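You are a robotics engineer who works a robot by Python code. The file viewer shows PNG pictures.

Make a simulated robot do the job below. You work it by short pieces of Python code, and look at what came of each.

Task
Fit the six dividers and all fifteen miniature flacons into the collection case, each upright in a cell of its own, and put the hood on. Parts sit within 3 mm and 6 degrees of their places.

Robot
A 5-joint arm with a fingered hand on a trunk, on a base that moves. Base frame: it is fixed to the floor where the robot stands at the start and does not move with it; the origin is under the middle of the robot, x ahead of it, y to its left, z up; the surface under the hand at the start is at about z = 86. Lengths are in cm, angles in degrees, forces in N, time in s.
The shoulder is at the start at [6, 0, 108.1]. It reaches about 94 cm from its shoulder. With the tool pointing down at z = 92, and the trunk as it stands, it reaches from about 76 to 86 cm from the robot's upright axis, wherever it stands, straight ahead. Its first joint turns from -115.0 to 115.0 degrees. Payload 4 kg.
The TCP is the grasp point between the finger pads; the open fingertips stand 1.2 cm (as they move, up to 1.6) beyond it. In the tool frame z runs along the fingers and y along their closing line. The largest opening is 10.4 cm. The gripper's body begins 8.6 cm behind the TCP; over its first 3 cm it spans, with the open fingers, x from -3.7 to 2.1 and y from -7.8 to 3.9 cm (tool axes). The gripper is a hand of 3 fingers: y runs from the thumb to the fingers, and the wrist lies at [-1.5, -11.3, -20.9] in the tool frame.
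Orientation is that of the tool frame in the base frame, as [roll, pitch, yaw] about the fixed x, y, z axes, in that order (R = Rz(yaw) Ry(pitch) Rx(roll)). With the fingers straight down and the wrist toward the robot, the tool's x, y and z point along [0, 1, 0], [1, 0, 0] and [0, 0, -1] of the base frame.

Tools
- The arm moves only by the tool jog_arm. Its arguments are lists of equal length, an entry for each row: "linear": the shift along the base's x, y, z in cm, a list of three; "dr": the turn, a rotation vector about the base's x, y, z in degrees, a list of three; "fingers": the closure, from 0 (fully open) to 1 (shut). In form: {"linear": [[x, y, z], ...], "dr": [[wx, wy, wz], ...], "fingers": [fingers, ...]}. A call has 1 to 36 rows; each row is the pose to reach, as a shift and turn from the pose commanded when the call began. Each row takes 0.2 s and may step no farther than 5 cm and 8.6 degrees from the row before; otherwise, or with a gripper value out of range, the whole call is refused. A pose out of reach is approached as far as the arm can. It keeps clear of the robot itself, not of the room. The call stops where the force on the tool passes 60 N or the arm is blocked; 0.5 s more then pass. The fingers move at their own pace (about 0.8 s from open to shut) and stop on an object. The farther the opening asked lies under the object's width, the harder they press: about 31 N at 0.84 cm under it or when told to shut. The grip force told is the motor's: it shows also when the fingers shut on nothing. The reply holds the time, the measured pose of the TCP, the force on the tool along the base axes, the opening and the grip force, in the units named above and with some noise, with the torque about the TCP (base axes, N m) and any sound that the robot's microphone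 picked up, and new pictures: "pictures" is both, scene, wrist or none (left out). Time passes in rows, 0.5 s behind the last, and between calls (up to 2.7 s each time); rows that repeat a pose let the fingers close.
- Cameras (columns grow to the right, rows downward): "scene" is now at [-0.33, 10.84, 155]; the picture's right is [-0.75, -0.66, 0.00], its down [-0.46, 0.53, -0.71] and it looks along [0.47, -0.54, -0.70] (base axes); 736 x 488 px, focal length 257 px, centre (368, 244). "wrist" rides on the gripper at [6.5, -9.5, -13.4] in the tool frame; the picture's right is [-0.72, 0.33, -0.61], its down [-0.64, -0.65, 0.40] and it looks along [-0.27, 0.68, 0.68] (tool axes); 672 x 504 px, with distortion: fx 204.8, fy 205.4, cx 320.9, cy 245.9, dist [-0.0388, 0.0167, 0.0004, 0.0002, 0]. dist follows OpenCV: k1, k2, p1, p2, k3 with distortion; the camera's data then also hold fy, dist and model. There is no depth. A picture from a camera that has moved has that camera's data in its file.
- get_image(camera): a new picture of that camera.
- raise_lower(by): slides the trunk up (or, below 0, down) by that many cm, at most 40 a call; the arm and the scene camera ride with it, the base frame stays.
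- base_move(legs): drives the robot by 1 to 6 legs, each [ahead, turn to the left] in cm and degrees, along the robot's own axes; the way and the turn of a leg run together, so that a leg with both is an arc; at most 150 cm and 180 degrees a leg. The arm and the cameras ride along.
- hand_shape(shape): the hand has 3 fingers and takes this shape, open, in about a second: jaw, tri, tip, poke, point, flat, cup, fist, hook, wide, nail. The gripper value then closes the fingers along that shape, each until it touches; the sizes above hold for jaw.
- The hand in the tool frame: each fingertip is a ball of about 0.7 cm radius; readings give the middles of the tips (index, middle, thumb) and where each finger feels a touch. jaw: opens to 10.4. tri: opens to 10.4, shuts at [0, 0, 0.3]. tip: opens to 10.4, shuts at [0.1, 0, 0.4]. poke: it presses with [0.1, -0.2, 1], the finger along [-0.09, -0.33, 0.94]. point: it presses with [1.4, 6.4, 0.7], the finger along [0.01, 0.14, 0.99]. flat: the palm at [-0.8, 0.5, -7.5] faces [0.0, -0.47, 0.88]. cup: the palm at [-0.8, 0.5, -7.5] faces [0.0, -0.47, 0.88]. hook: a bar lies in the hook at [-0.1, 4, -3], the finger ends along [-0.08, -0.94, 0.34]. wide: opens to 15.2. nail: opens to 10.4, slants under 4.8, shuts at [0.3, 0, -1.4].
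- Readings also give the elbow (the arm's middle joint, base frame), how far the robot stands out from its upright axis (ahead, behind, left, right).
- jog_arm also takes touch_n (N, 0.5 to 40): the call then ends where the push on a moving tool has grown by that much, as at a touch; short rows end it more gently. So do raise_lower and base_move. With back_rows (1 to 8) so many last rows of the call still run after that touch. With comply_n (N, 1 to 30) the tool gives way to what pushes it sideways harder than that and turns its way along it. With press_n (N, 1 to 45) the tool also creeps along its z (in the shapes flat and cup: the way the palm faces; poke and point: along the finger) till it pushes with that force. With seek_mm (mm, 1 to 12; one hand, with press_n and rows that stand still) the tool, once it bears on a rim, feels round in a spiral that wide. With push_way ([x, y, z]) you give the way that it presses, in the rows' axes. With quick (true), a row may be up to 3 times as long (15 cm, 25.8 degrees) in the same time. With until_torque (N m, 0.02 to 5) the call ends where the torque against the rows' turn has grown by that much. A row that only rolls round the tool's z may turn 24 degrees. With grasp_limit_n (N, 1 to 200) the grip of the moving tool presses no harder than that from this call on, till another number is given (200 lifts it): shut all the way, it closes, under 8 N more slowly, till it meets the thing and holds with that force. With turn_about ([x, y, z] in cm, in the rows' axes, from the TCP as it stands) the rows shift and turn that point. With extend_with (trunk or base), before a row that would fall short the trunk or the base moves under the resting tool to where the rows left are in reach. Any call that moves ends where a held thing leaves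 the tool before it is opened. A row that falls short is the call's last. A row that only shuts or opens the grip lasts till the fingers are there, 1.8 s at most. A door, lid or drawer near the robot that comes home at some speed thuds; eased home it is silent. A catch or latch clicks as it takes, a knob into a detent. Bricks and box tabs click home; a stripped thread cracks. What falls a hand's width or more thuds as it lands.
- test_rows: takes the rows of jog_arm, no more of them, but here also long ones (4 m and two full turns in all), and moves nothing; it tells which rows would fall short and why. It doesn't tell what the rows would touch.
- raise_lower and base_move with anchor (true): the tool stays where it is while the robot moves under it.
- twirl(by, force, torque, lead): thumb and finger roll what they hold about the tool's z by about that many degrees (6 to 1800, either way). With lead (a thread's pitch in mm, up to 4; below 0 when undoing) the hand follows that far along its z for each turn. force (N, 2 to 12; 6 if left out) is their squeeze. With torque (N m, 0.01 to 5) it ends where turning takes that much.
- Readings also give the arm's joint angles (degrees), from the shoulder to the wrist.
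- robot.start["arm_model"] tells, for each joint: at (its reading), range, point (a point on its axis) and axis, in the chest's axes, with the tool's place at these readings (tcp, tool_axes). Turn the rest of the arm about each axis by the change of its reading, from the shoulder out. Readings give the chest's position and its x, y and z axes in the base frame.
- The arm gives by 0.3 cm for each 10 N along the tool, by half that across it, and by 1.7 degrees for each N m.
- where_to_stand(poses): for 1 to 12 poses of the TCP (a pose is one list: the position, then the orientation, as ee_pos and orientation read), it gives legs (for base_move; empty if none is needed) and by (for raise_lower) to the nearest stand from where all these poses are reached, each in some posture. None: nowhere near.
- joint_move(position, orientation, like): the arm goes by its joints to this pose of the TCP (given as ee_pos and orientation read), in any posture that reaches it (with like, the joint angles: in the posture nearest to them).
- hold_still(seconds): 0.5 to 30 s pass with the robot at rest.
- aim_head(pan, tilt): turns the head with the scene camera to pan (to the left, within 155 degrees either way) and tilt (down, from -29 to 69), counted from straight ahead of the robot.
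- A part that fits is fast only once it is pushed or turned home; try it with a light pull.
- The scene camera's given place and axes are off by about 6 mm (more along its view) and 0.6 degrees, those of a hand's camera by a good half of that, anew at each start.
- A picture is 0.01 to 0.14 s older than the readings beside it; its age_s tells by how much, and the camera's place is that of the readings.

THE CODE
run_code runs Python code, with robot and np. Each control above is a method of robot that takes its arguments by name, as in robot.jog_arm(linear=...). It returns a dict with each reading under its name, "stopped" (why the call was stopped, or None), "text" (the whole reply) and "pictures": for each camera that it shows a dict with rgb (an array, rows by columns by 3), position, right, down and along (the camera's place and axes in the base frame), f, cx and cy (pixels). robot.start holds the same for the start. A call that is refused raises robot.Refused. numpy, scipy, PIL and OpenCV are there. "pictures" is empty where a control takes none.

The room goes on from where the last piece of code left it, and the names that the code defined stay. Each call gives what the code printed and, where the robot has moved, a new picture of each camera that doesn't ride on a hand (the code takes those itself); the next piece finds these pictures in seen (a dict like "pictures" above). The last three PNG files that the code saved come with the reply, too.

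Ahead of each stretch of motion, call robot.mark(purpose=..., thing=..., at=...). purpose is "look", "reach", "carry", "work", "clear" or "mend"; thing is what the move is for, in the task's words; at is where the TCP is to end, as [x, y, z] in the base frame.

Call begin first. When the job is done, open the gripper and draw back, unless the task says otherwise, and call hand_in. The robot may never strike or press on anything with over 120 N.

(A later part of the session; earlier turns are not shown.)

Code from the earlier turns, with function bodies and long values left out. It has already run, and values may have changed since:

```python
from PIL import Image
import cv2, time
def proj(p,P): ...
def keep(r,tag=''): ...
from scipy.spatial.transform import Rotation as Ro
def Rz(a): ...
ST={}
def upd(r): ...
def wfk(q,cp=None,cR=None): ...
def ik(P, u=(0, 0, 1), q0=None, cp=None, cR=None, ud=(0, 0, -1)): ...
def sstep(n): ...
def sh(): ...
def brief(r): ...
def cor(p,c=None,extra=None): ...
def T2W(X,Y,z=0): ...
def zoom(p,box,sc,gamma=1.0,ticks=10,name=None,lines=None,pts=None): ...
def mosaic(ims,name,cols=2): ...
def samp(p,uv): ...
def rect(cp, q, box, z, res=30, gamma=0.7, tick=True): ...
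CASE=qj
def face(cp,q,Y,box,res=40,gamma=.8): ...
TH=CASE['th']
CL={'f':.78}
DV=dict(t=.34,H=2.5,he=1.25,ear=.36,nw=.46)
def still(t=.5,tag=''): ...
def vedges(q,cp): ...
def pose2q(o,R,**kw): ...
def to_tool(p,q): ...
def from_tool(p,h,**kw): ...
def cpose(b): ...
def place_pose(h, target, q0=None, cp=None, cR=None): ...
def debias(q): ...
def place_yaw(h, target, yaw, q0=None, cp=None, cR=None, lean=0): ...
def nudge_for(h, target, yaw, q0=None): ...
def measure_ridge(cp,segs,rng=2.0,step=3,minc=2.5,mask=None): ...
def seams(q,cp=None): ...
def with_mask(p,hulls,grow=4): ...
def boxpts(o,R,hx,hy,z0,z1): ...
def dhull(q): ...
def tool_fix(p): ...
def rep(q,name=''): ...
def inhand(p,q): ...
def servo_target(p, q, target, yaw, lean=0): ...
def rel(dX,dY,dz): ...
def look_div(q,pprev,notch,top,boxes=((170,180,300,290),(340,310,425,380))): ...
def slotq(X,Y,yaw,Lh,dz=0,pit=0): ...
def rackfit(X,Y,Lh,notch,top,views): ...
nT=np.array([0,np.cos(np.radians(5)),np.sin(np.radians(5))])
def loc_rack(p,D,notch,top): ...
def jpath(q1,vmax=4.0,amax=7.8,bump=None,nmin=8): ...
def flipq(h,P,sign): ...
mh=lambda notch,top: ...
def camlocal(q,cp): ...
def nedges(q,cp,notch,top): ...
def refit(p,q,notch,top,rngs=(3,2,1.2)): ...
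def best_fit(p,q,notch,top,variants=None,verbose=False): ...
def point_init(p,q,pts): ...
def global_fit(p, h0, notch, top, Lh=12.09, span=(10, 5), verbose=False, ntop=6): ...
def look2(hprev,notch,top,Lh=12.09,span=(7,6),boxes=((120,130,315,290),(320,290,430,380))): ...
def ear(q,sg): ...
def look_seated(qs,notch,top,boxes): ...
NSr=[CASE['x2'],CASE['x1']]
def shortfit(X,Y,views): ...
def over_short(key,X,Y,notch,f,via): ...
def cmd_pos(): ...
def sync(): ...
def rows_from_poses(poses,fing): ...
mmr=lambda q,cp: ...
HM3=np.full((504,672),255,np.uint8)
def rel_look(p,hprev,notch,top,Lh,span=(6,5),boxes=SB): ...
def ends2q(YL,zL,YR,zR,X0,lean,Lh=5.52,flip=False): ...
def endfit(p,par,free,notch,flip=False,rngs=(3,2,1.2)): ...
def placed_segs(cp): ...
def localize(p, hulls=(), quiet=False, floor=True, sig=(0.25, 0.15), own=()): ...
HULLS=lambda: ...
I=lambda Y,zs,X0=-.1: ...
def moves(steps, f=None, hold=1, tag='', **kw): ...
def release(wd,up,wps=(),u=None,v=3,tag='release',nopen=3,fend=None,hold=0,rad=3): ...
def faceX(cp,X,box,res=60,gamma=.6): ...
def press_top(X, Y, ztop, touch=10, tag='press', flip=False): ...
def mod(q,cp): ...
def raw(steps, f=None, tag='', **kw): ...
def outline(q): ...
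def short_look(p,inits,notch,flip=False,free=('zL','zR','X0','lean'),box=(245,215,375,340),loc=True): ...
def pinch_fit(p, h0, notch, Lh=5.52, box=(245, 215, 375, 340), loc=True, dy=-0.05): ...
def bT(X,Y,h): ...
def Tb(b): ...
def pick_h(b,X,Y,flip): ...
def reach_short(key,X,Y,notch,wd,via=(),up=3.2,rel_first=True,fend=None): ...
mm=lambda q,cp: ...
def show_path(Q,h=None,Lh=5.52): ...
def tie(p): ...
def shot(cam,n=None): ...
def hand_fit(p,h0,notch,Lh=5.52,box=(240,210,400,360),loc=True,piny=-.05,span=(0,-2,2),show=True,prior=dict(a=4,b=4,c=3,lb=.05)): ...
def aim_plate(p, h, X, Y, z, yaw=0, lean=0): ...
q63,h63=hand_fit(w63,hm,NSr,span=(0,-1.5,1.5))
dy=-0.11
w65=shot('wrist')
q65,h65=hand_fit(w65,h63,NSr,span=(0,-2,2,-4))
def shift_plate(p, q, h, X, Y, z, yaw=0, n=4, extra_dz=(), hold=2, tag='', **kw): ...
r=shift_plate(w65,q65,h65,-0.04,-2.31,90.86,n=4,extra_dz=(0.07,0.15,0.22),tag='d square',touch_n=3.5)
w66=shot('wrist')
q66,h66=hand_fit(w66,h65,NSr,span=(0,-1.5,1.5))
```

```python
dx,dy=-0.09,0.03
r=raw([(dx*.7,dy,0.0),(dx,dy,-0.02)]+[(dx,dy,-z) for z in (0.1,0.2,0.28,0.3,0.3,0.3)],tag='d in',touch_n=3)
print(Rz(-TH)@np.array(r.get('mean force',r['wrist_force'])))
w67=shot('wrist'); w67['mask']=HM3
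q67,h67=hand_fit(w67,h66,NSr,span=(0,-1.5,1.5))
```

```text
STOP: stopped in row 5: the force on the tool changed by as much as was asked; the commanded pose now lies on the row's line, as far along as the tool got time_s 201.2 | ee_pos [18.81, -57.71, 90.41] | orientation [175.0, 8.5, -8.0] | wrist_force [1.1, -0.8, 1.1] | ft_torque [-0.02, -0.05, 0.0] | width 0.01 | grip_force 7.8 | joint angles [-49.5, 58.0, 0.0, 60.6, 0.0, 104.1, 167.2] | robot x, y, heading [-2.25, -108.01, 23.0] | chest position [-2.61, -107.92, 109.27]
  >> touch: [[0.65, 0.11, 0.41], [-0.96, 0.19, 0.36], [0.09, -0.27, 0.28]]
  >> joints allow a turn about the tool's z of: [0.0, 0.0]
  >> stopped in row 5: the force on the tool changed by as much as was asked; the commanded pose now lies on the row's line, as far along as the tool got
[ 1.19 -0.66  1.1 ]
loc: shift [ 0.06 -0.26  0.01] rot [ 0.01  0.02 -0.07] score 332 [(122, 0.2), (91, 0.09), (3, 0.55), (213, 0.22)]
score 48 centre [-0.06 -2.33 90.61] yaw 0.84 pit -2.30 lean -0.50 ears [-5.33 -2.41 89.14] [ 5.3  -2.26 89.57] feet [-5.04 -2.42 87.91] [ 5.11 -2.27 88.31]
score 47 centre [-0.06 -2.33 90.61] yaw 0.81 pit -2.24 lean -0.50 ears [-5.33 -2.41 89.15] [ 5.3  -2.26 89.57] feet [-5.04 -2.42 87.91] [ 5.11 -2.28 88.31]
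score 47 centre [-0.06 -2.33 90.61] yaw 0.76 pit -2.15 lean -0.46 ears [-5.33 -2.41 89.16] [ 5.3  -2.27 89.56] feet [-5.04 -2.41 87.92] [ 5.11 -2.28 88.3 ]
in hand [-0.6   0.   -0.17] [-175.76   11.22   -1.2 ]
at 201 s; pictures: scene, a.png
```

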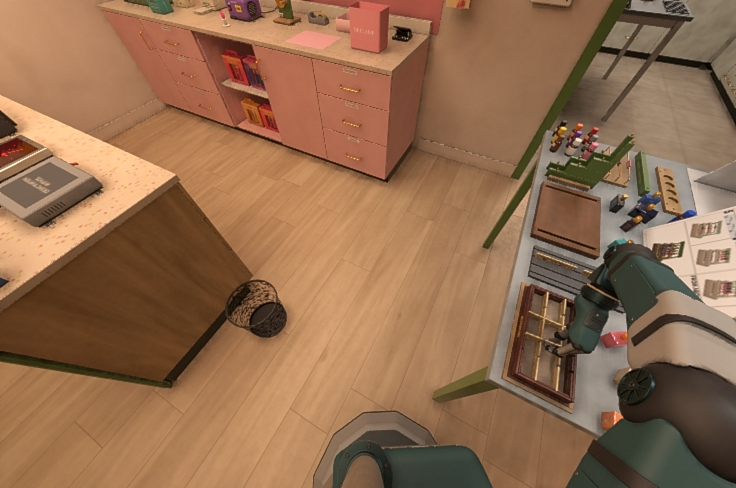

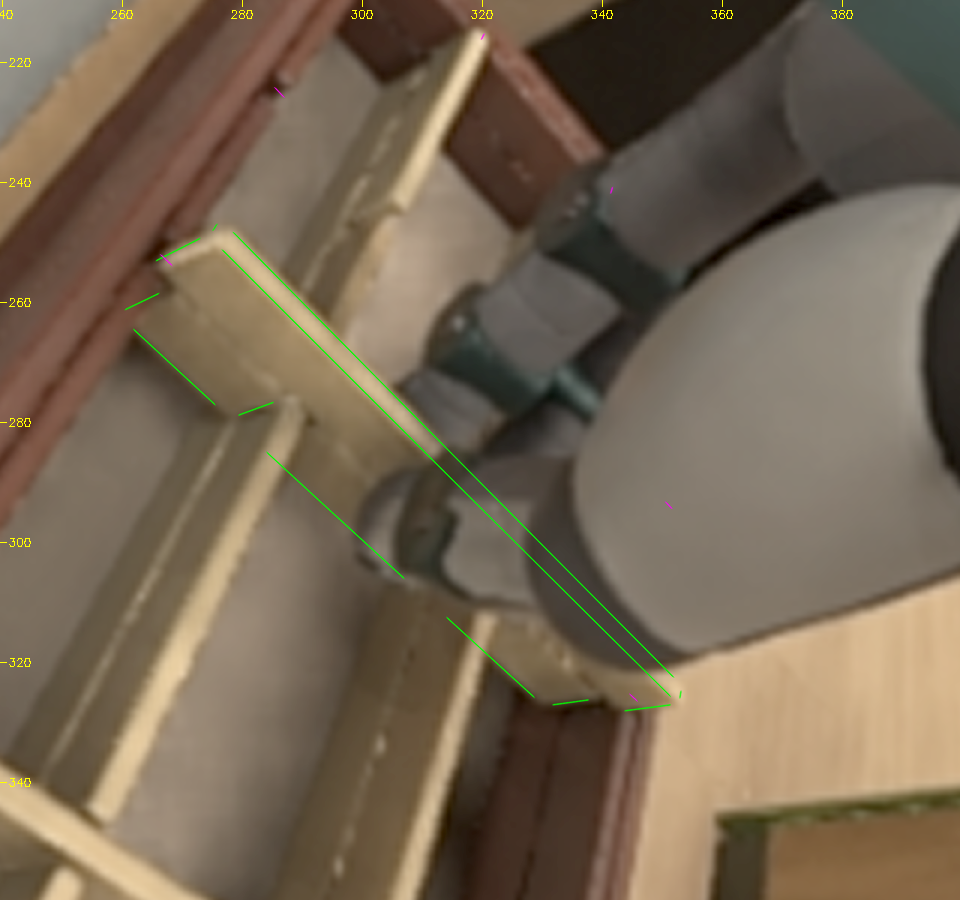

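```python
mosaic([zoom(p,(252,240,302,290),10,.6,10) for p in (w65,w66,w67)]+[rect(cor(p),CASE,(1.8,6.3,-4.5,-0),89.56,res=110,gamma=.6) for p in (w65,w66,w67)],'a.png',3)
r=still(.5,'force'); print(Rz(-TH)@np.array(r['mean force']))
```

```text
STOP: None time_s 201.7 | ee_pos [18.81, -57.71, 90.41] | orientation [175.0, 8.5, -8.0] | wrist_force [1.1, -1.4, 1.6] | ft_torque [-0.01, -0.01, 0.0] | width 0.01 | grip_force 8.4 | joint angles [-49.5, 58.0, 0.0, 60.6, 0.0, 104.1, 167.2] | robot x, y, heading [-2.25, -108.01, 23.0] | chest position [-2.61, -107.92, 109.27]
  >> mean force: [1.06, -0.82, 0.98]
  >> touch: [[0.58, 0.13, 0.44], [-1.12, 0.12, 0.42], [0.07, -0.39, 0.31]]
[ 1.15 -0.69  0.98]
at 202 s; pictures: scene, a.png
```

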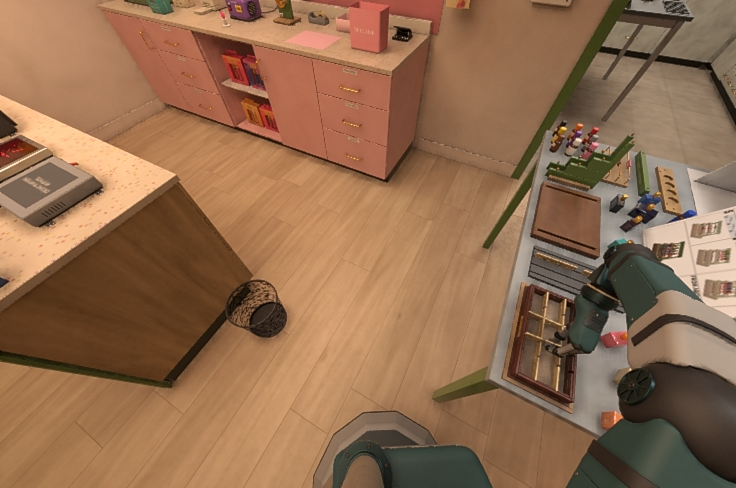

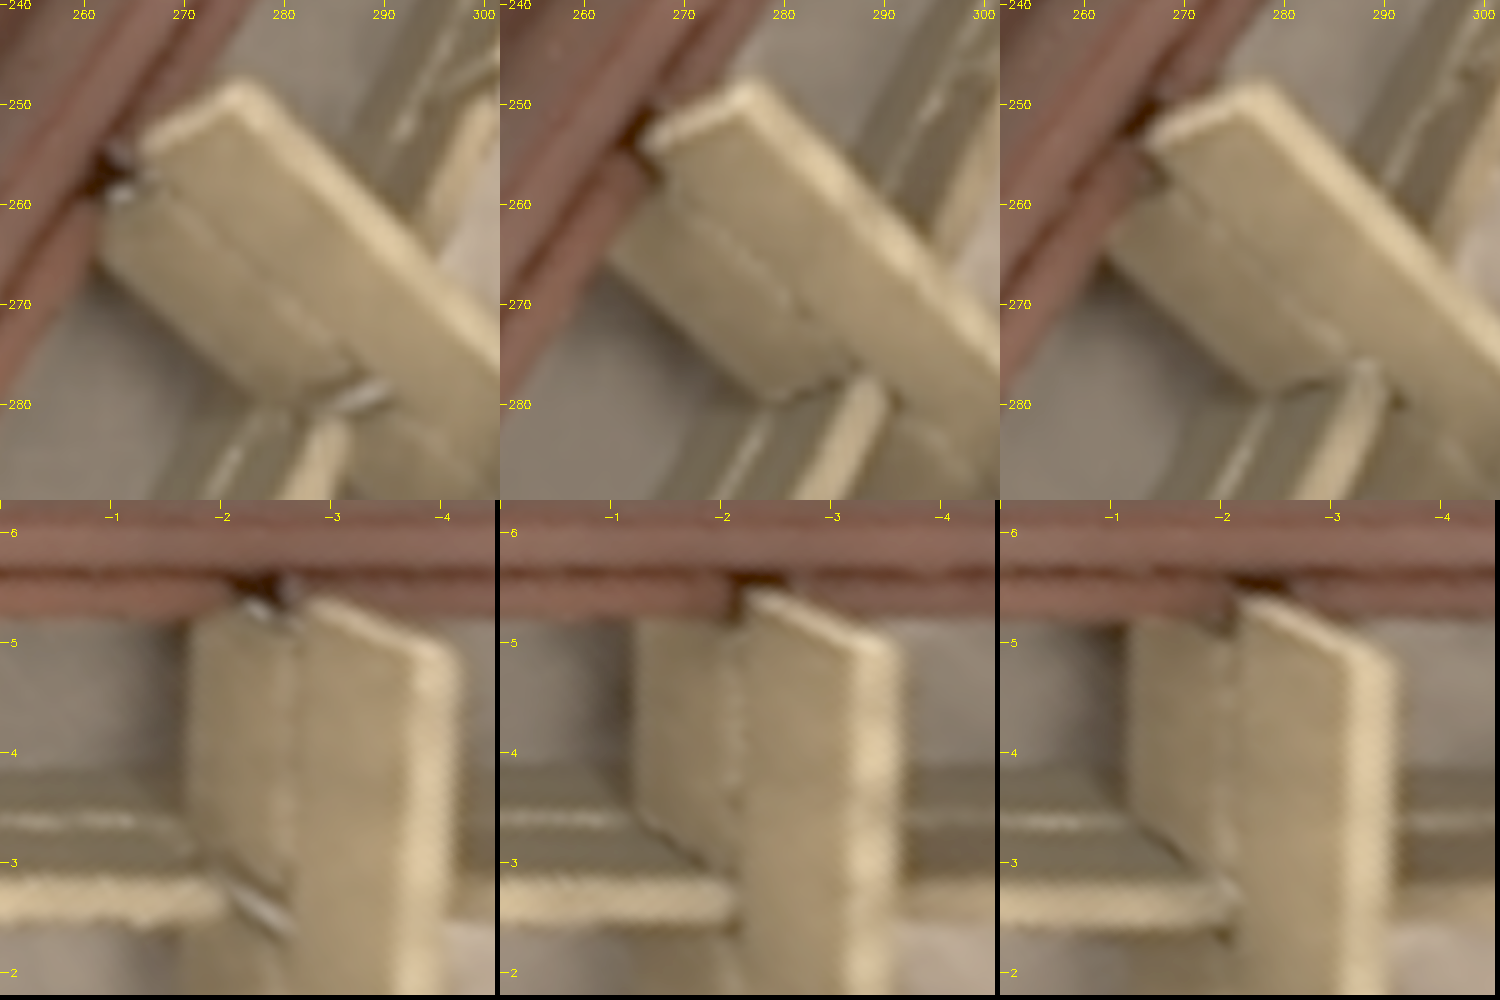

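```python
dx,dy=0.04,-0.07
r=raw([(dx*.7,dy*.7,0.02),(dx,dy,0)]+[(dx,dy,-z) for z in (0.08,0.17,0.25,0.3,0.3,0.3,0.3)],tag='d in2',touch_n=4)
print(Rz(-TH)@np.array(r.get('mean force',r['wrist_force'])))
w68=shot('wrist'); w68['mask']=HM3
q68,h68=hand_fit(w68,h67,NSr,span=(0,-1.5,1.5),show=False)
mosaic([zoom(p,(252,240,302,290),10,.6,10) for p in (w67,w68)]+[zoom(p,(310,295,360,345),10,.6,10) for p in (w67,w68)],'a.png',2)
```

```text
STOP: None time_s 203.6 | ee_pos [18.84, -57.66, 90.38] | orientation [175.1, 8.5, -8.0] | wrist_force [0.2, 0.4, 1.9] | ft_torque [0.01, -0.01, -0.01] | width 0.01 | grip_force 7.9 | joint angles [-49.4, 57.9, 0.0, 61.0, 0.0, 103.8, 167.1] | robot x, y, heading [-2.25, -108.01, 23.0] | chest position [-2.62, -107.91, 109.27]
  >> mean force: [0.53, 1.15, 2.54]
  >> touch: [[0.66, 0.09, 0.35], [-1.07, 0.15, 0.26], [0.01, -0.29, 0.37]]
  >> joints allow a turn about the tool's z of: [0.0, 0.0]
[0.39 1.2  2.54]
loc: shift [-0.04 -0.13 -0.05] rot [ 0.11 -0.04 -0.13] score 307 [(128, 0.25), (93, 0.12), (3, 0.68), (212, 0.27)]
score 39 centre [-0.08 -2.39 90.54] yaw 0.25 pit -3.66 lean 0.98 ears [-5.31 -2.39 88.96] [ 5.31 -2.35 89.64] feet [-4.99 -2.37 87.72] [ 5.15 -2.33 88.37]
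score 38 centre [-0.23 -2.4  90.53] yaw 1.02 pit -4.43 lean 0.59 ears [-5.43 -2.48 88.87] [ 5.17 -2.29 89.69] feet [-5.1  -2.46 87.64] [ 5.03 -2.28 88.43]
score 37 centre [ 0.08 -2.38 90.57] yaw -0.58 pit -2.69 lean 1.14 ears [-5.17 -2.3  89.07] [ 5.46 -2.41 89.57] feet [-4.87 -2.28 87.83] [ 5.28 -2.38 88.31]
in hand [-0.64  0.01 -0.16] [-174.27   12.41   -0.5 ]
at 204 s; pictures: scene, a.png
```

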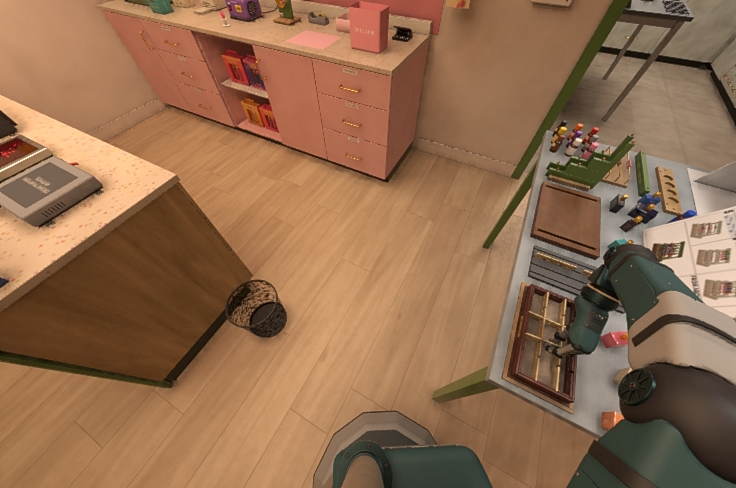

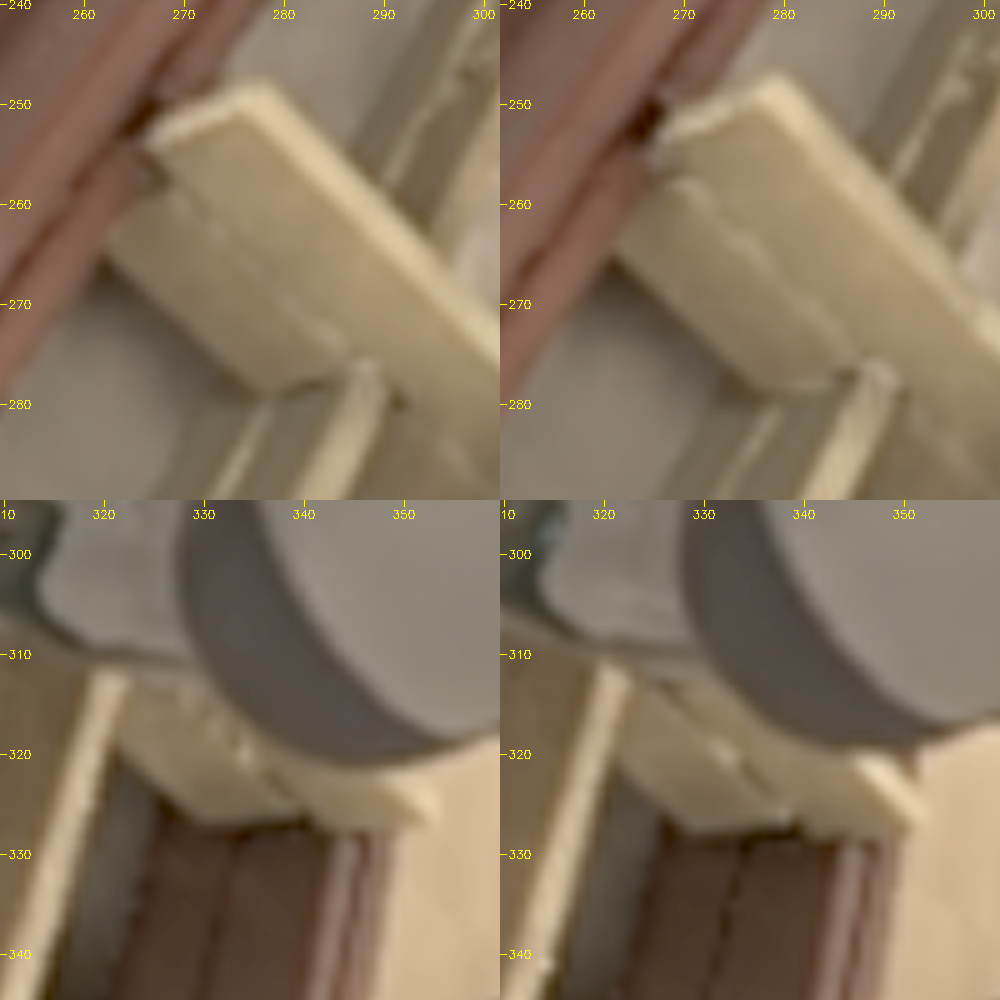

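```python
r=raw([(0.04,0.02,0.02),(0.08,0.03,0.03),(0.11,0.03,0.03)]+[(0.11,0.03,0.03)]*3,tag='d slide')
print(Rz(-TH)@np.array(r.get('mean force',r['wrist_force'])))
w69=shot('wrist'); w69['mask']=HM3
q69,h69=hand_fit(w69,h68,NSr,span=(0,-1.5,1.5),show=False)
mosaic([zoom(p,(252,240,302,290),10,.6,10) for p in (w68,w69)]+[zoom(p,(310,295,360,345),10,.6,10) for p in (w68,w69)],'a.png',2)
```

```text
STOP: None time_s 204.9 | ee_pos [18.88, -57.62, 90.34] | orientation [175.1, 8.8, -8.0] | wrist_force [-1.3, -1.5, 4.2] | ft_torque [0.01, -0.02, 0.04] | width 0.01 | grip_force 8.6 | joint angles [-49.4, 58.2, 0.0, 60.6, 0.0, 104.0, 167.1] | robot x, y, heading [-2.26, -108.01, 23.0] | chest position [-2.65, -107.94, 109.27]
  >> mean force: [-1.71, -0.35, 4.84]
  >> touch: [[0.61, 0.11, 0.41], [-1.11, 0.21, 0.27], [0.11, -0.31, 0.45]]
  >> joints allow a turn about the tool's z of: [0.0, 0.0]
[-1.66 -0.55  4.84]
loc: shift [ 0.05 -0.23 -0.01] rot [ 0.06 -0.12 -0.04] score 288 [(127, 0.26), (92, 0.12), (3, 0.33), (210, 0.34)]
score 40 centre [-0.08 -2.37 90.53] yaw 0.42 pit -3.97 lean 0.51 ears [-5.3  -2.39 88.92] [ 5.32 -2.32 89.65] feet [-4.97 -2.38 87.68] [ 5.16 -2.31 88.39]
score 40 centre [-0.08 -2.37 90.53] yaw 0.45 pit -4.01 lean 0.48 ears [-5.3  -2.4  88.91] [ 5.32 -2.31 89.65] feet [-4.97 -2.38 87.68] [ 5.16 -2.31 88.39]
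score 40 centre [-0.08 -2.37 90.53] yaw 0.47 pit -4.05 lean 0.47 ears [-5.3  -2.4  88.91] [ 5.32 -2.31 89.66] feet [-4.97 -2.39 87.68] [ 5.16 -2.3  88.39]
in hand [-0.68  0.02 -0.2 ] [-174.76   12.85   -0.67]
at 205 s; pictures: scene, a.png
```

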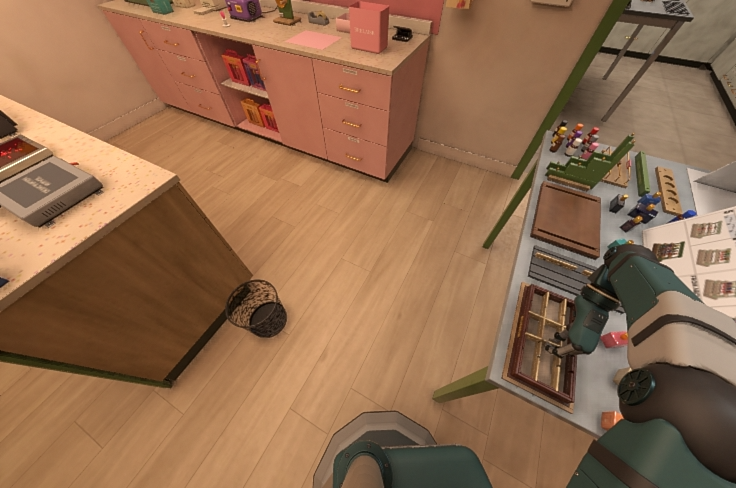

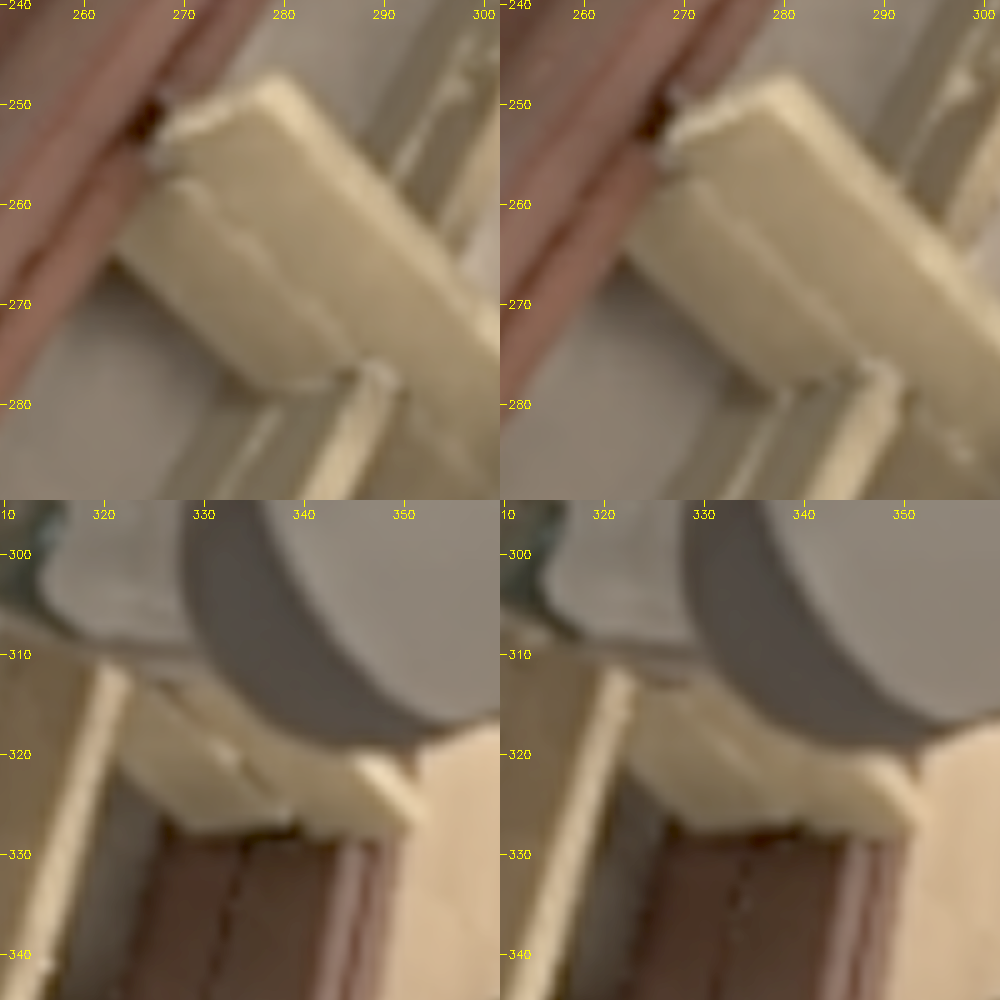

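```python
def prof(p,Y0,Y1,X0,X1,z,n=30):
    c=cor(p); xs=np.arange(X0,X1,.01); ys=np.linspace(Y0,Y1,n)
    P=np.array([[T2W(x,y,z) for x in xs] for y in ys]).reshape(-1,3)
    v=samp(c,proj(c,P)).reshape(n,len(xs),3).mean(0); return xs,v
import matplotlib
matplotlib.use('Agg'); import matplotlib.pyplot as plt
fig,ax=plt.subplots(4,1,figsize=(11,11))
for nm in ('w63','w65','w66','w67','w69'):
    p=globals()[nm]
    for a,(x0,x1) in zip(ax,((2,3.8),(-2.4,-.3),(4.8,6.4),(-6.4,-4.6))):
        xs,v=prof(p,-1,1,x0,x1,89.56); a.plot(xs,v.sum(1)/3,label=nm); a.grid(True); a.set_xticks(np.arange(x0,x1,.1)); a.tick_params(labelsize=7)
ax[0].legend(); plt.tight_layout(); plt.savefig('a.png',dpi=85)
```

```text
Traceback (most recent call last):
  File "code134", line 5, in <module>
    import matplotlib
ModuleNotFoundError: No module named 'matplotlib'
at 205 s; pictures: none, as the robot has not moved
```

```python
COLS=[(255,0,0),(0,160,0),(0,0,255),(200,0,200),(0,0,0),(255,140,0)]
def plot(curves,x0,x1,y0=0,y1=255,W=1100,H=260,dx=.1):
    im=np.full((H,W,3),255,np.uint8)
    for x in np.arange(np.ceil(x0/dx)*dx,x1,dx):
        u=int((x-x0)/(x1-x0)*W); cv2.line(im,(u,0),(u,H),(220,220,220),1); cv2.putText(im,'%.1f'%x,(u-12,H-4),0,.38,(0,0,0),1)
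    for k,(xs,v) in enumerate(curves):
        cv2.polylines(im,[np.round(np.c_[(xs-x0)/(x1-x0)*W,H-(v-y0)/(y1-y0)*H]*16).astype(np.int32)],False,COLS[k%6],1,cv2.LINE_AA,4)
    return im
ims=[]
for (x0,x1) in ((2,3.8),(-2.4,-.3),(4.8,6.4),(-6.4,-4.6)):
    cs=[]
    for nm in ('w63','w65','w66','w67','w69'):
        xs,v=prof(globals()[nm],-.3,1.5,x0,x1,89.56); cs.append((xs,v.mean(1)))
    ims.append(plot(cs,x0,x1,40,220))
mosaic(ims,'a.png',1)
```

```text
at 205 s; pictures: a.png
```

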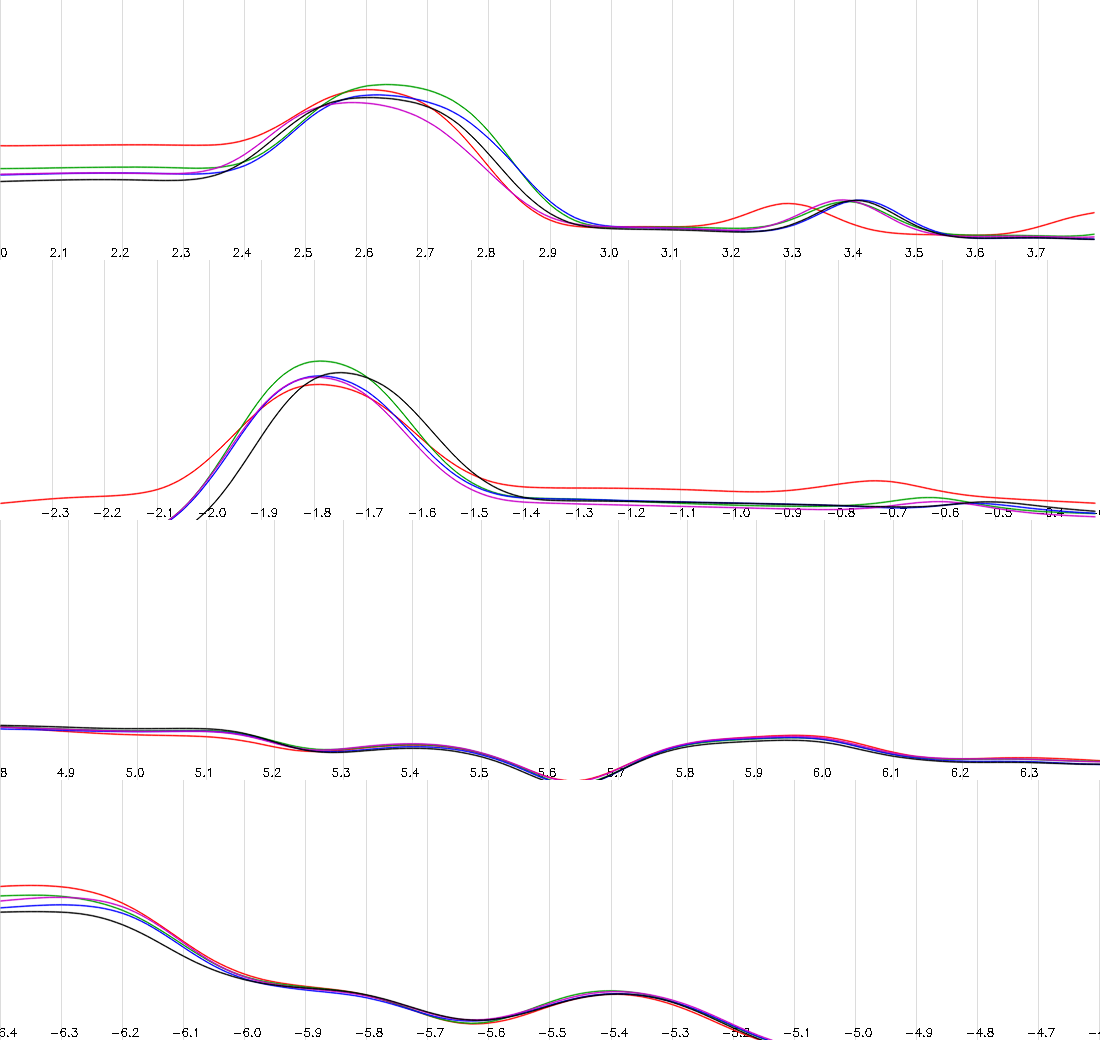

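```python
def profY(p,X0,X1,Y0,Y1,z,n=8):
    c=cor(p); ys=np.arange(Y0,Y1,.01); xs=np.linspace(X0,X1,n)
    P=np.array([[T2W(x,y,z) for y in ys] for x in xs]).reshape(-1,3)
    v=samp(c,proj(c,P)).reshape(n,len(ys),3).mean(0); return ys,v.mean(1)
ims=[]
for (xx,y0,y1) in ((2.64,6.3,8.1),(2.64,3.1,4.9),(2.64,-3.2,-1.4),(5.4,-3.2,-1.4),(5.4,3.1,4.9)):
    ims.append(plot([profY(globals()[nm],xx-.08,xx+.08,y0,y1,89.56) for nm in ('w62','w65','w66','w67','w69')],y0,y1,20,230,H=220))
mosaic(ims,'a.png',1); print(DV)
mosaic([face(cor(p),CASE,y,(0.5,6,87.5,91.5),res=120,gamma=.7) for p,y in ((w65,-2.4),(w66,-2.2),(w67,-2.15),(w69,-2.17))],'b.png',2)
```

```text
{'t': 0.34, 'H': 2.5, 'he': 1.25, 'ear': 0.44, 'nw': 0.52, 'Lh': 12.09}
at 205 s; pictures: a.png, b.png
```

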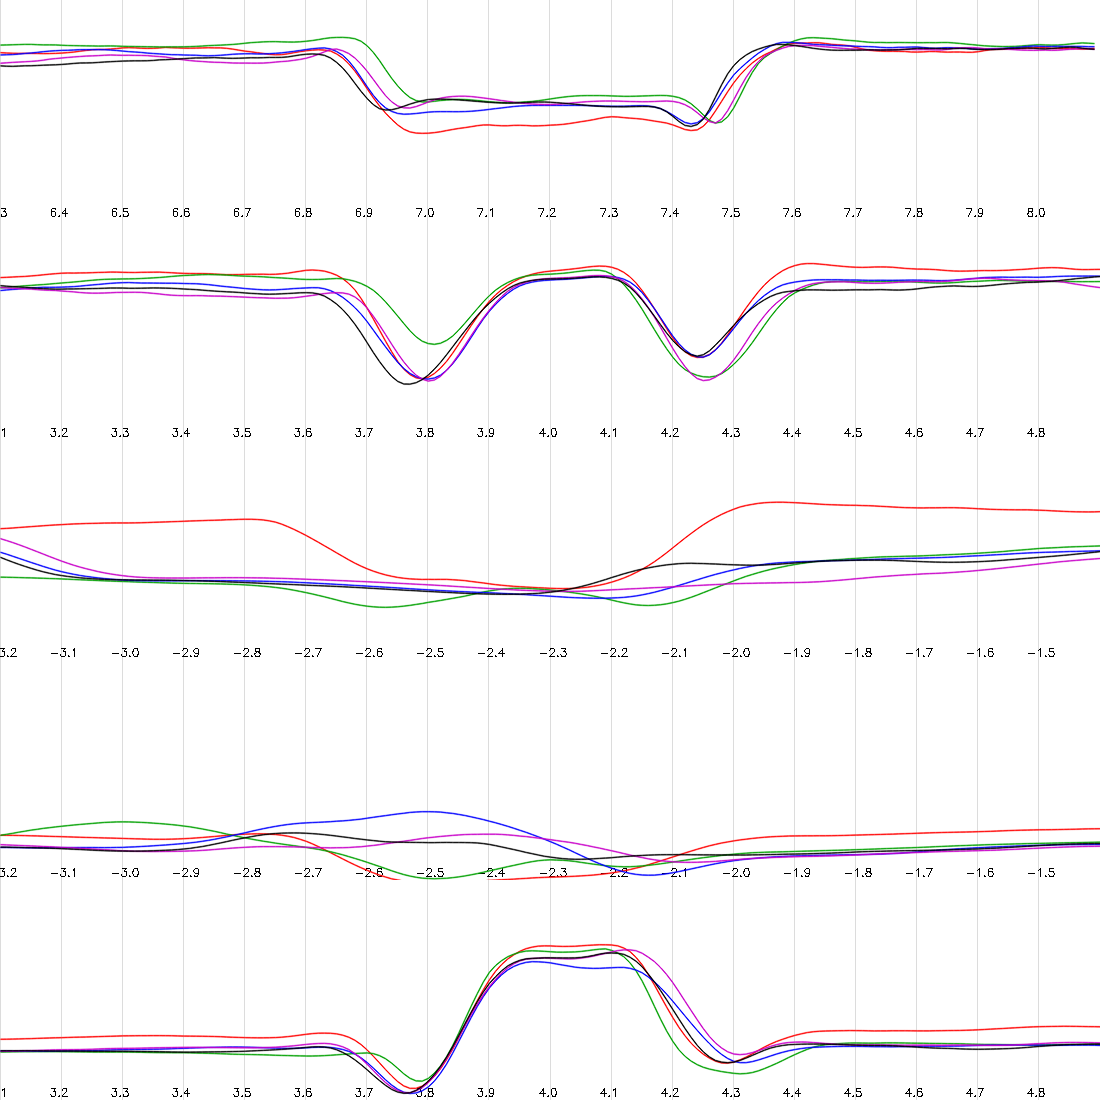

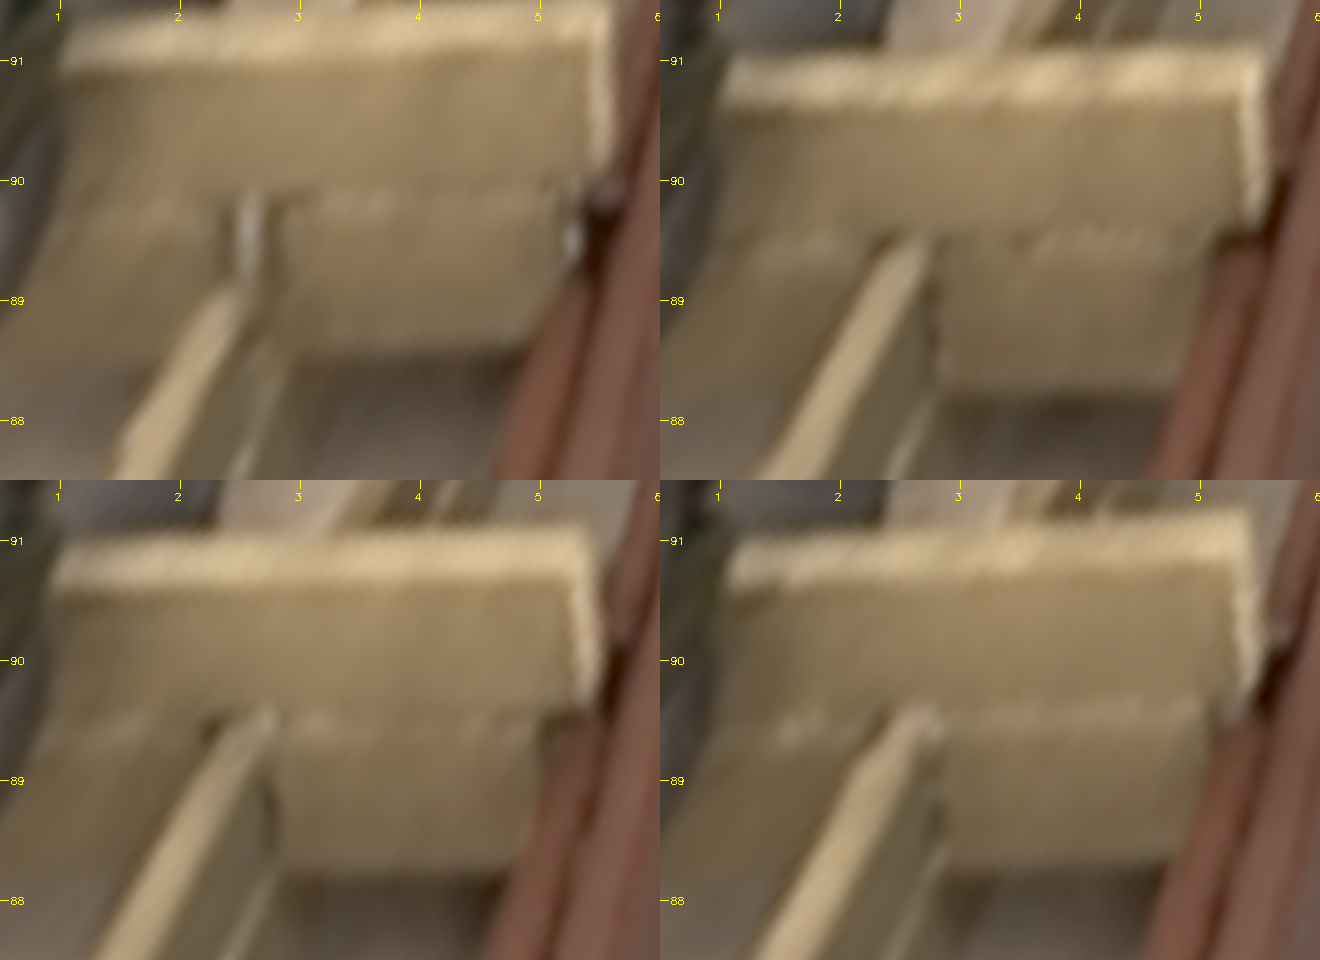

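```python
r=raw([(0.0,0,0.12),(0.02,0,0.22),(0.04,0,0.24),(0.04,0,0.2),(0.04,0,0.1),(0.04,0,0.0),(0.04,0,-0.06)]+[(0.04,0,-0.06)]*3,tag='d hop')
print(Rz(-TH)@np.array(r.get('mean force',r['wrist_force'])))
w70=shot('wrist'); w70['mask']=HM3
q70,h70=hand_fit(w70,h69,NSr,span=(0,-1.5,1.5),show=False)
mosaic([face(cor(p),CASE,y,(-6,6,87,91.5),res=100,gamma=.7) for p,y in ((w69,-2.17),(w70,-2.17))],'b.png',1)
```

```text
STOP: None time_s 207.0 | ee_pos [18.88, -57.68, 90.33] | orientation [175.1, 8.8, -8.0] | wrist_force [-2.0, -0.3, 3.4] | ft_torque [0.04, -0.02, -0.01] | width 0.01 | grip_force 7.6 | joint angles [-49.3, 58.1, 0.0, 60.7, 0.0, 103.9, 167.0] | robot x, y, heading [-2.25, -108.01, 23.0] | chest position [-2.65, -107.92, 109.27]
  >> mean force: [-1.92, 0.45, 3.82]
  >> touch: [[0.65, 0.1, 0.44], [-1.1, 0.23, 0.22], [0.05, -0.25, 0.42]]
  >> joints allow a turn about the tool's z of: [0.0, 0.0]
[-1.96  0.22  3.82]
loc: shift [ 0.09 -0.23 -0.01] rot [ 0.1  -0.08 -0.14] score 301 [(131, 0.24), (94, 0.1), (3, 0.87), (210, 0.32)]
score 39 centre [-0.22 -2.4  90.49] yaw 1.11 pit -5.08 lean 0.85 ears [-5.41 -2.48 88.77] [ 5.18 -2.27 89.71] feet [-5.06 -2.46 87.55] [ 5.06 -2.26 88.45]
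score 38 centre [-0.14 -2.39 90.51] yaw 0.53 pit -4.39 lean 1.04 ears [-5.35 -2.42 88.85] [ 5.26 -2.32 89.67] feet [-5.01 -2.39 87.63] [ 5.12 -2.3  88.4 ]
score 37 centre [-0.14 -2.39 90.5 ] yaw 0.64 pit -4.55 lean 1.02 ears [-5.34 -2.43 88.83] [ 5.27 -2.31 89.68] feet [-5.   -2.4  87.61] [ 5.13 -2.29 88.41]
in hand [-0.84  0.03 -0.12] [-174.55   13.97   -1.36]
at 207 s; pictures: scene, b.png
```

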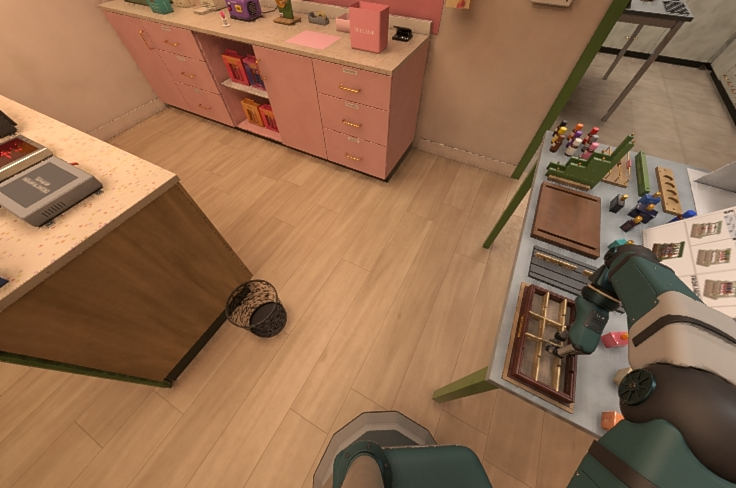

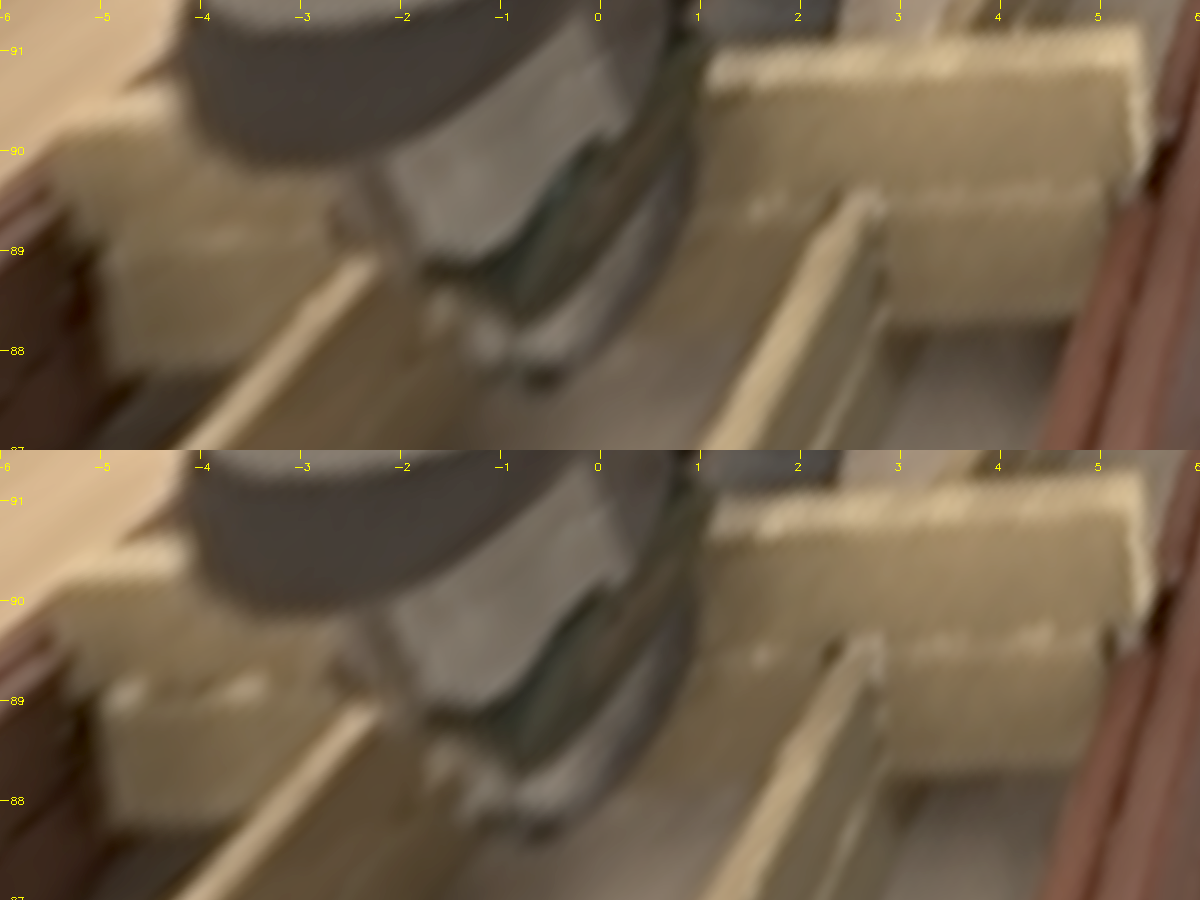

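```python
def rawy(steps,f=None,tag='',nt=None,**kw):
    # shifts (case axes) and plate yaw from the commanded pose; the plate's normal stays level
    sync(); pc=ST['pc']; R0=ST['Rc']; nt=nT/np.linalg.norm(nT) if nt is None else nt; n0=R0@nt; q=ST['q']; Rs=[]
    for s in [(0,0,0,0)]+list(steps):
        q,e=ik(pc+Rz(TH)@np.array(s[:3],float),nt,q,ud=Rz(s[3])@n0); Rs.append(wfk(q)[1])
    ff=[CL['f'] if f is None else f]*len(steps)
    r=robot.jog_arm(linear=[(Rz(TH)@np.array(s[:3],float)).round(3).tolist() for s in steps],dr=[np.degrees(Ro.from_matrix(R@Rs[0].T).as_rotvec()).round(3).tolist() for R in Rs[1:]],fingers=ff,**kw)
    upd(r); keep(r,tag); brief(r); print('force',Rz(-TH)@np.array(r.get('mean force',r['wrist_force']))); return r
r=rawy([(-0.02,0,0.14,-0.2),(-0.03,-0.02,0.24,-0.7),(-0.03,-0.04,0.26,-1.0),(-0.01,-0.04,0.2,-1.0),(0.02,-0.04,0.1,-1.0),(0.02,-0.04,0.02,-1.0)]+[(0.02,-0.04,0.0,-1.0)]*3,tag='d unskew')
w71=shot('wrist'); w71['mask']=HM3
q71,h71=hand_fit(w71,h69,NSr,span=(0,-1.5,1.5),show=False)
mosaic([face(cor(p),CASE,y,(-6,6,87,91.5),res=100,gamma=.7) for p,y in ((w70,-2.17),(w71,-2.2))],'b.png',1)
```

```text
STOP: None time_s 208.9 | ee_pos [18.97, -57.71, 90.26] | orientation [174.9, 8.0, -8.9] | wrist_force [-2.6, 0.2, 4.5] | ft_torque [0.0, 0.0, 0.03] | width 0.0 | grip_force 8.5 | joint angles [-49.3, 58.2, 0.0, 60.8, 0.0, 103.7, 168.2] | robot x, y, heading [-2.26, -108.01, 23.0] | chest position [-2.67, -107.93, 109.28]
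  >> mean force: [-3.38, 0.08, 4.57]
  >> touch: [[0.52, 0.07, 0.4], [-1.11, 0.18, 0.31], [0.05, -0.28, 0.3]]
  >> joints allow a turn about the tool's z of: [0.0, 0.0]
force [-3.37 -0.32  4.57]
loc: shift [ 0.06 -0.17 -0.06] rot [-0.01 -0.02 -0.12] score 293 [(131, 0.3), (92, 0.14), (3, 0.57), (208, 0.31)]
score 35 centre [-0.08 -2.39 90.54] yaw -0.18 pit -3.97 lean 2.24 ears [-5.3  -2.33 88.93] [ 5.31 -2.36 89.66] feet [-4.97 -2.28 87.7 ] [ 5.16 -2.31 88.4 ]
score 35 centre [-0.08 -2.4  90.52] yaw -0.02 pit -4.26 lean 2.33 ears [-5.29 -2.35 88.88] [ 5.32 -2.35 89.67] feet [-4.96 -2.3  87.65] [ 5.17 -2.3  88.41]
score 34 centre [-0.08 -2.4  90.53] yaw 0.04 pit -4.27 lean 2.23 ears [-5.29 -2.35 88.89] [ 5.32 -2.35 89.68] feet [-4.96 -2.31 87.66] [ 5.17 -2.3  88.42]
in hand [-0.76  0.05 -0.29] [-173.02   12.05   -1.03]
at 209 s; pictures: scene, b.png
```

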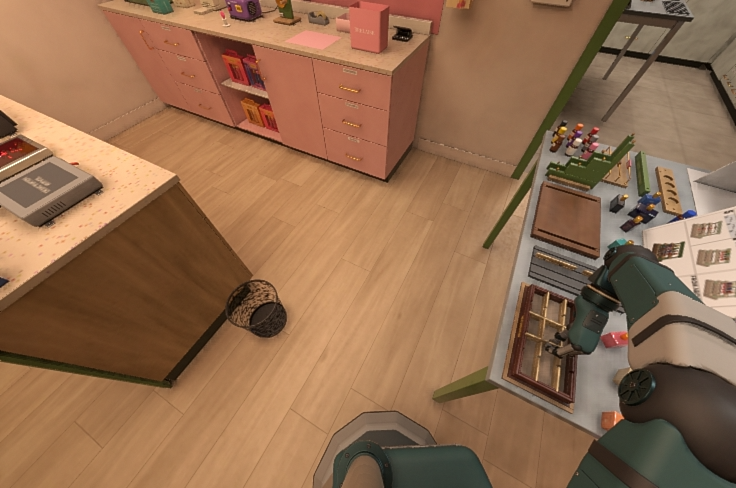

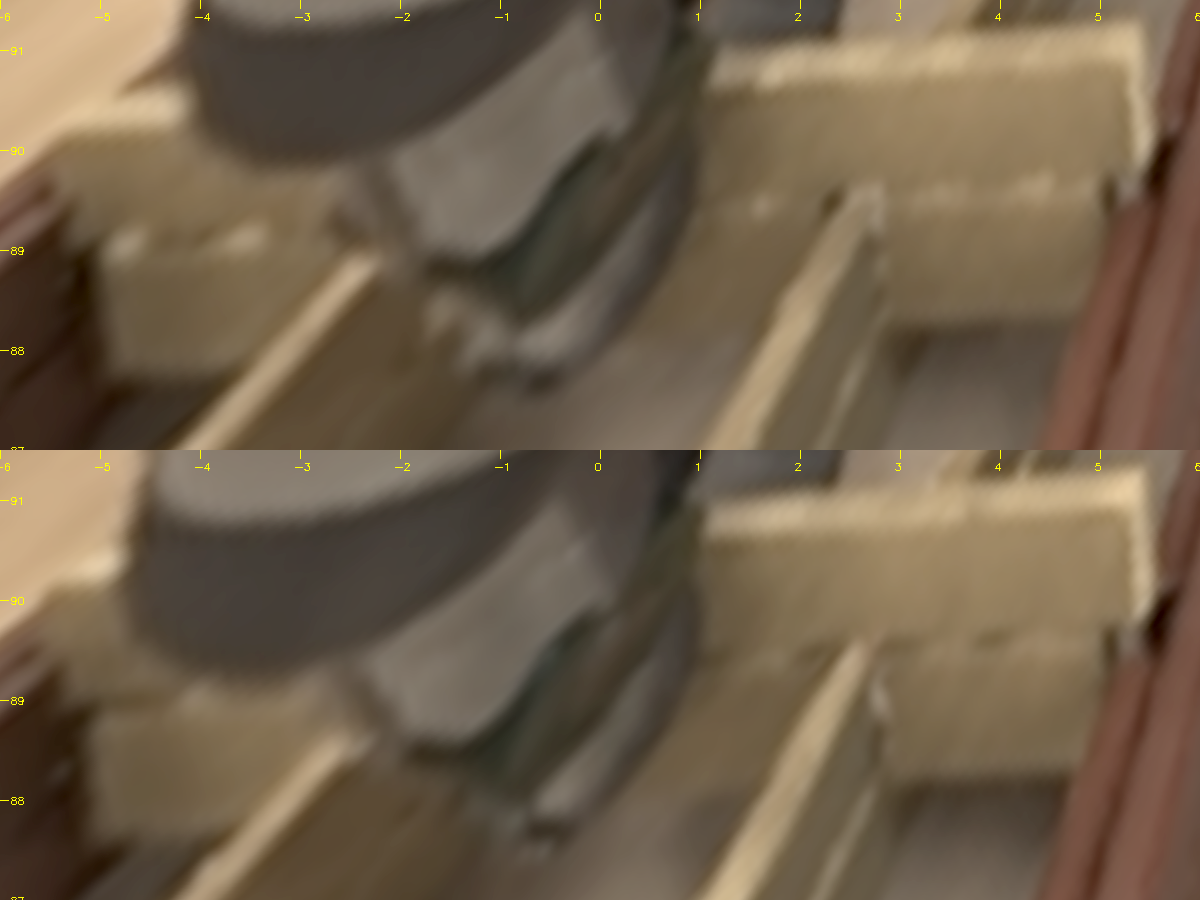

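```python
robot.mark(purpose='mend',thing='short divider, lifted and levelled',at=T2W(.5,-2.35,91.2).round(1).tolist())
r=rawy([(-0.06,0,0.1,0),(-0.11,0,0.22,0),(-0.12,0,0.42,0),(-0.12,0,0.65,0),(-0.12,0,0.85,0),(-0.12,0,0.98,0)]+[(-0.12,0,1.0,0)]*3,tag='d up')
w72=shot('wrist'); w72['mask']=HM3
q72,h72=hand_fit(w72,h71,NSr,span=(0,-1.5,1.5))
mosaic([face(cor(p),CASE,y,(-6,6,87.5,92),res=100,gamma=.7) for p,y in ((w72,-2.2),)],'b.png',1)
```

```text
STOP: None time_s 210.9 | ee_pos [18.97, -57.64, 91.13] | orientation [174.9, 7.9, -8.8] | wrist_force [-0.9, -0.5, 0.0] | ft_torque [-0.05, 0.0, -0.06] | width 0.02 | grip_force 8.1 | joint angles [-49.4, 57.4, 0.0, 60.6, 0.0, 104.6, 168.3] | robot x, y, heading [-2.25, -108.01, 23.0] | chest position [-2.62, -107.9, 109.27]
  >> mean force: [-0.11, -0.19, -0.3]
  >> touch: [[0.63, 0.22, 0.39], [-1.16, 0.17, 0.38], [0.03, -0.21, 0.44]]
  >> joints allow a turn about the tool's z of: [0.0, 0.0]
force [-0.09 -0.2  -0.3 ]
loc: shift [ 0.03 -0.12 -0.09] rot [ 0.06 -0.04 -0.11] score 292 [(129, 0.17), (97, 0.11), (3, 0.19), (202, 0.34)]
score 48 centre [-0.19 -2.27 91.35] yaw -3.91 pit -3.23 lean 1.17 ears [-5.42 -1.89 89.8 ] [ 5.18 -2.61 90.4 ] feet [-5.11 -1.88 88.57] [ 5.01 -2.57 89.14]
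score 47 centre [-0.19 -2.27 91.35] yaw -3.92 pit -3.21 lean 1.17 ears [-5.42 -1.88 89.8 ] [ 5.18 -2.61 90.4 ] feet [-5.11 -1.88 88.57] [ 5.01 -2.57 89.14]
score 40 centre [-0.   -2.29 91.34] yaw -3.18 pit -4.04 lean 1.11 ears [-5.21 -1.98 89.72] [ 5.39 -2.57 90.47] feet [-4.88 -1.97 88.49] [ 5.24 -2.54 89.21]
in hand [-0.81 -0.01 -0.21] [-173.5    11.02    2.69]
at 211 s; pictures: scene, a.png, b.png
```

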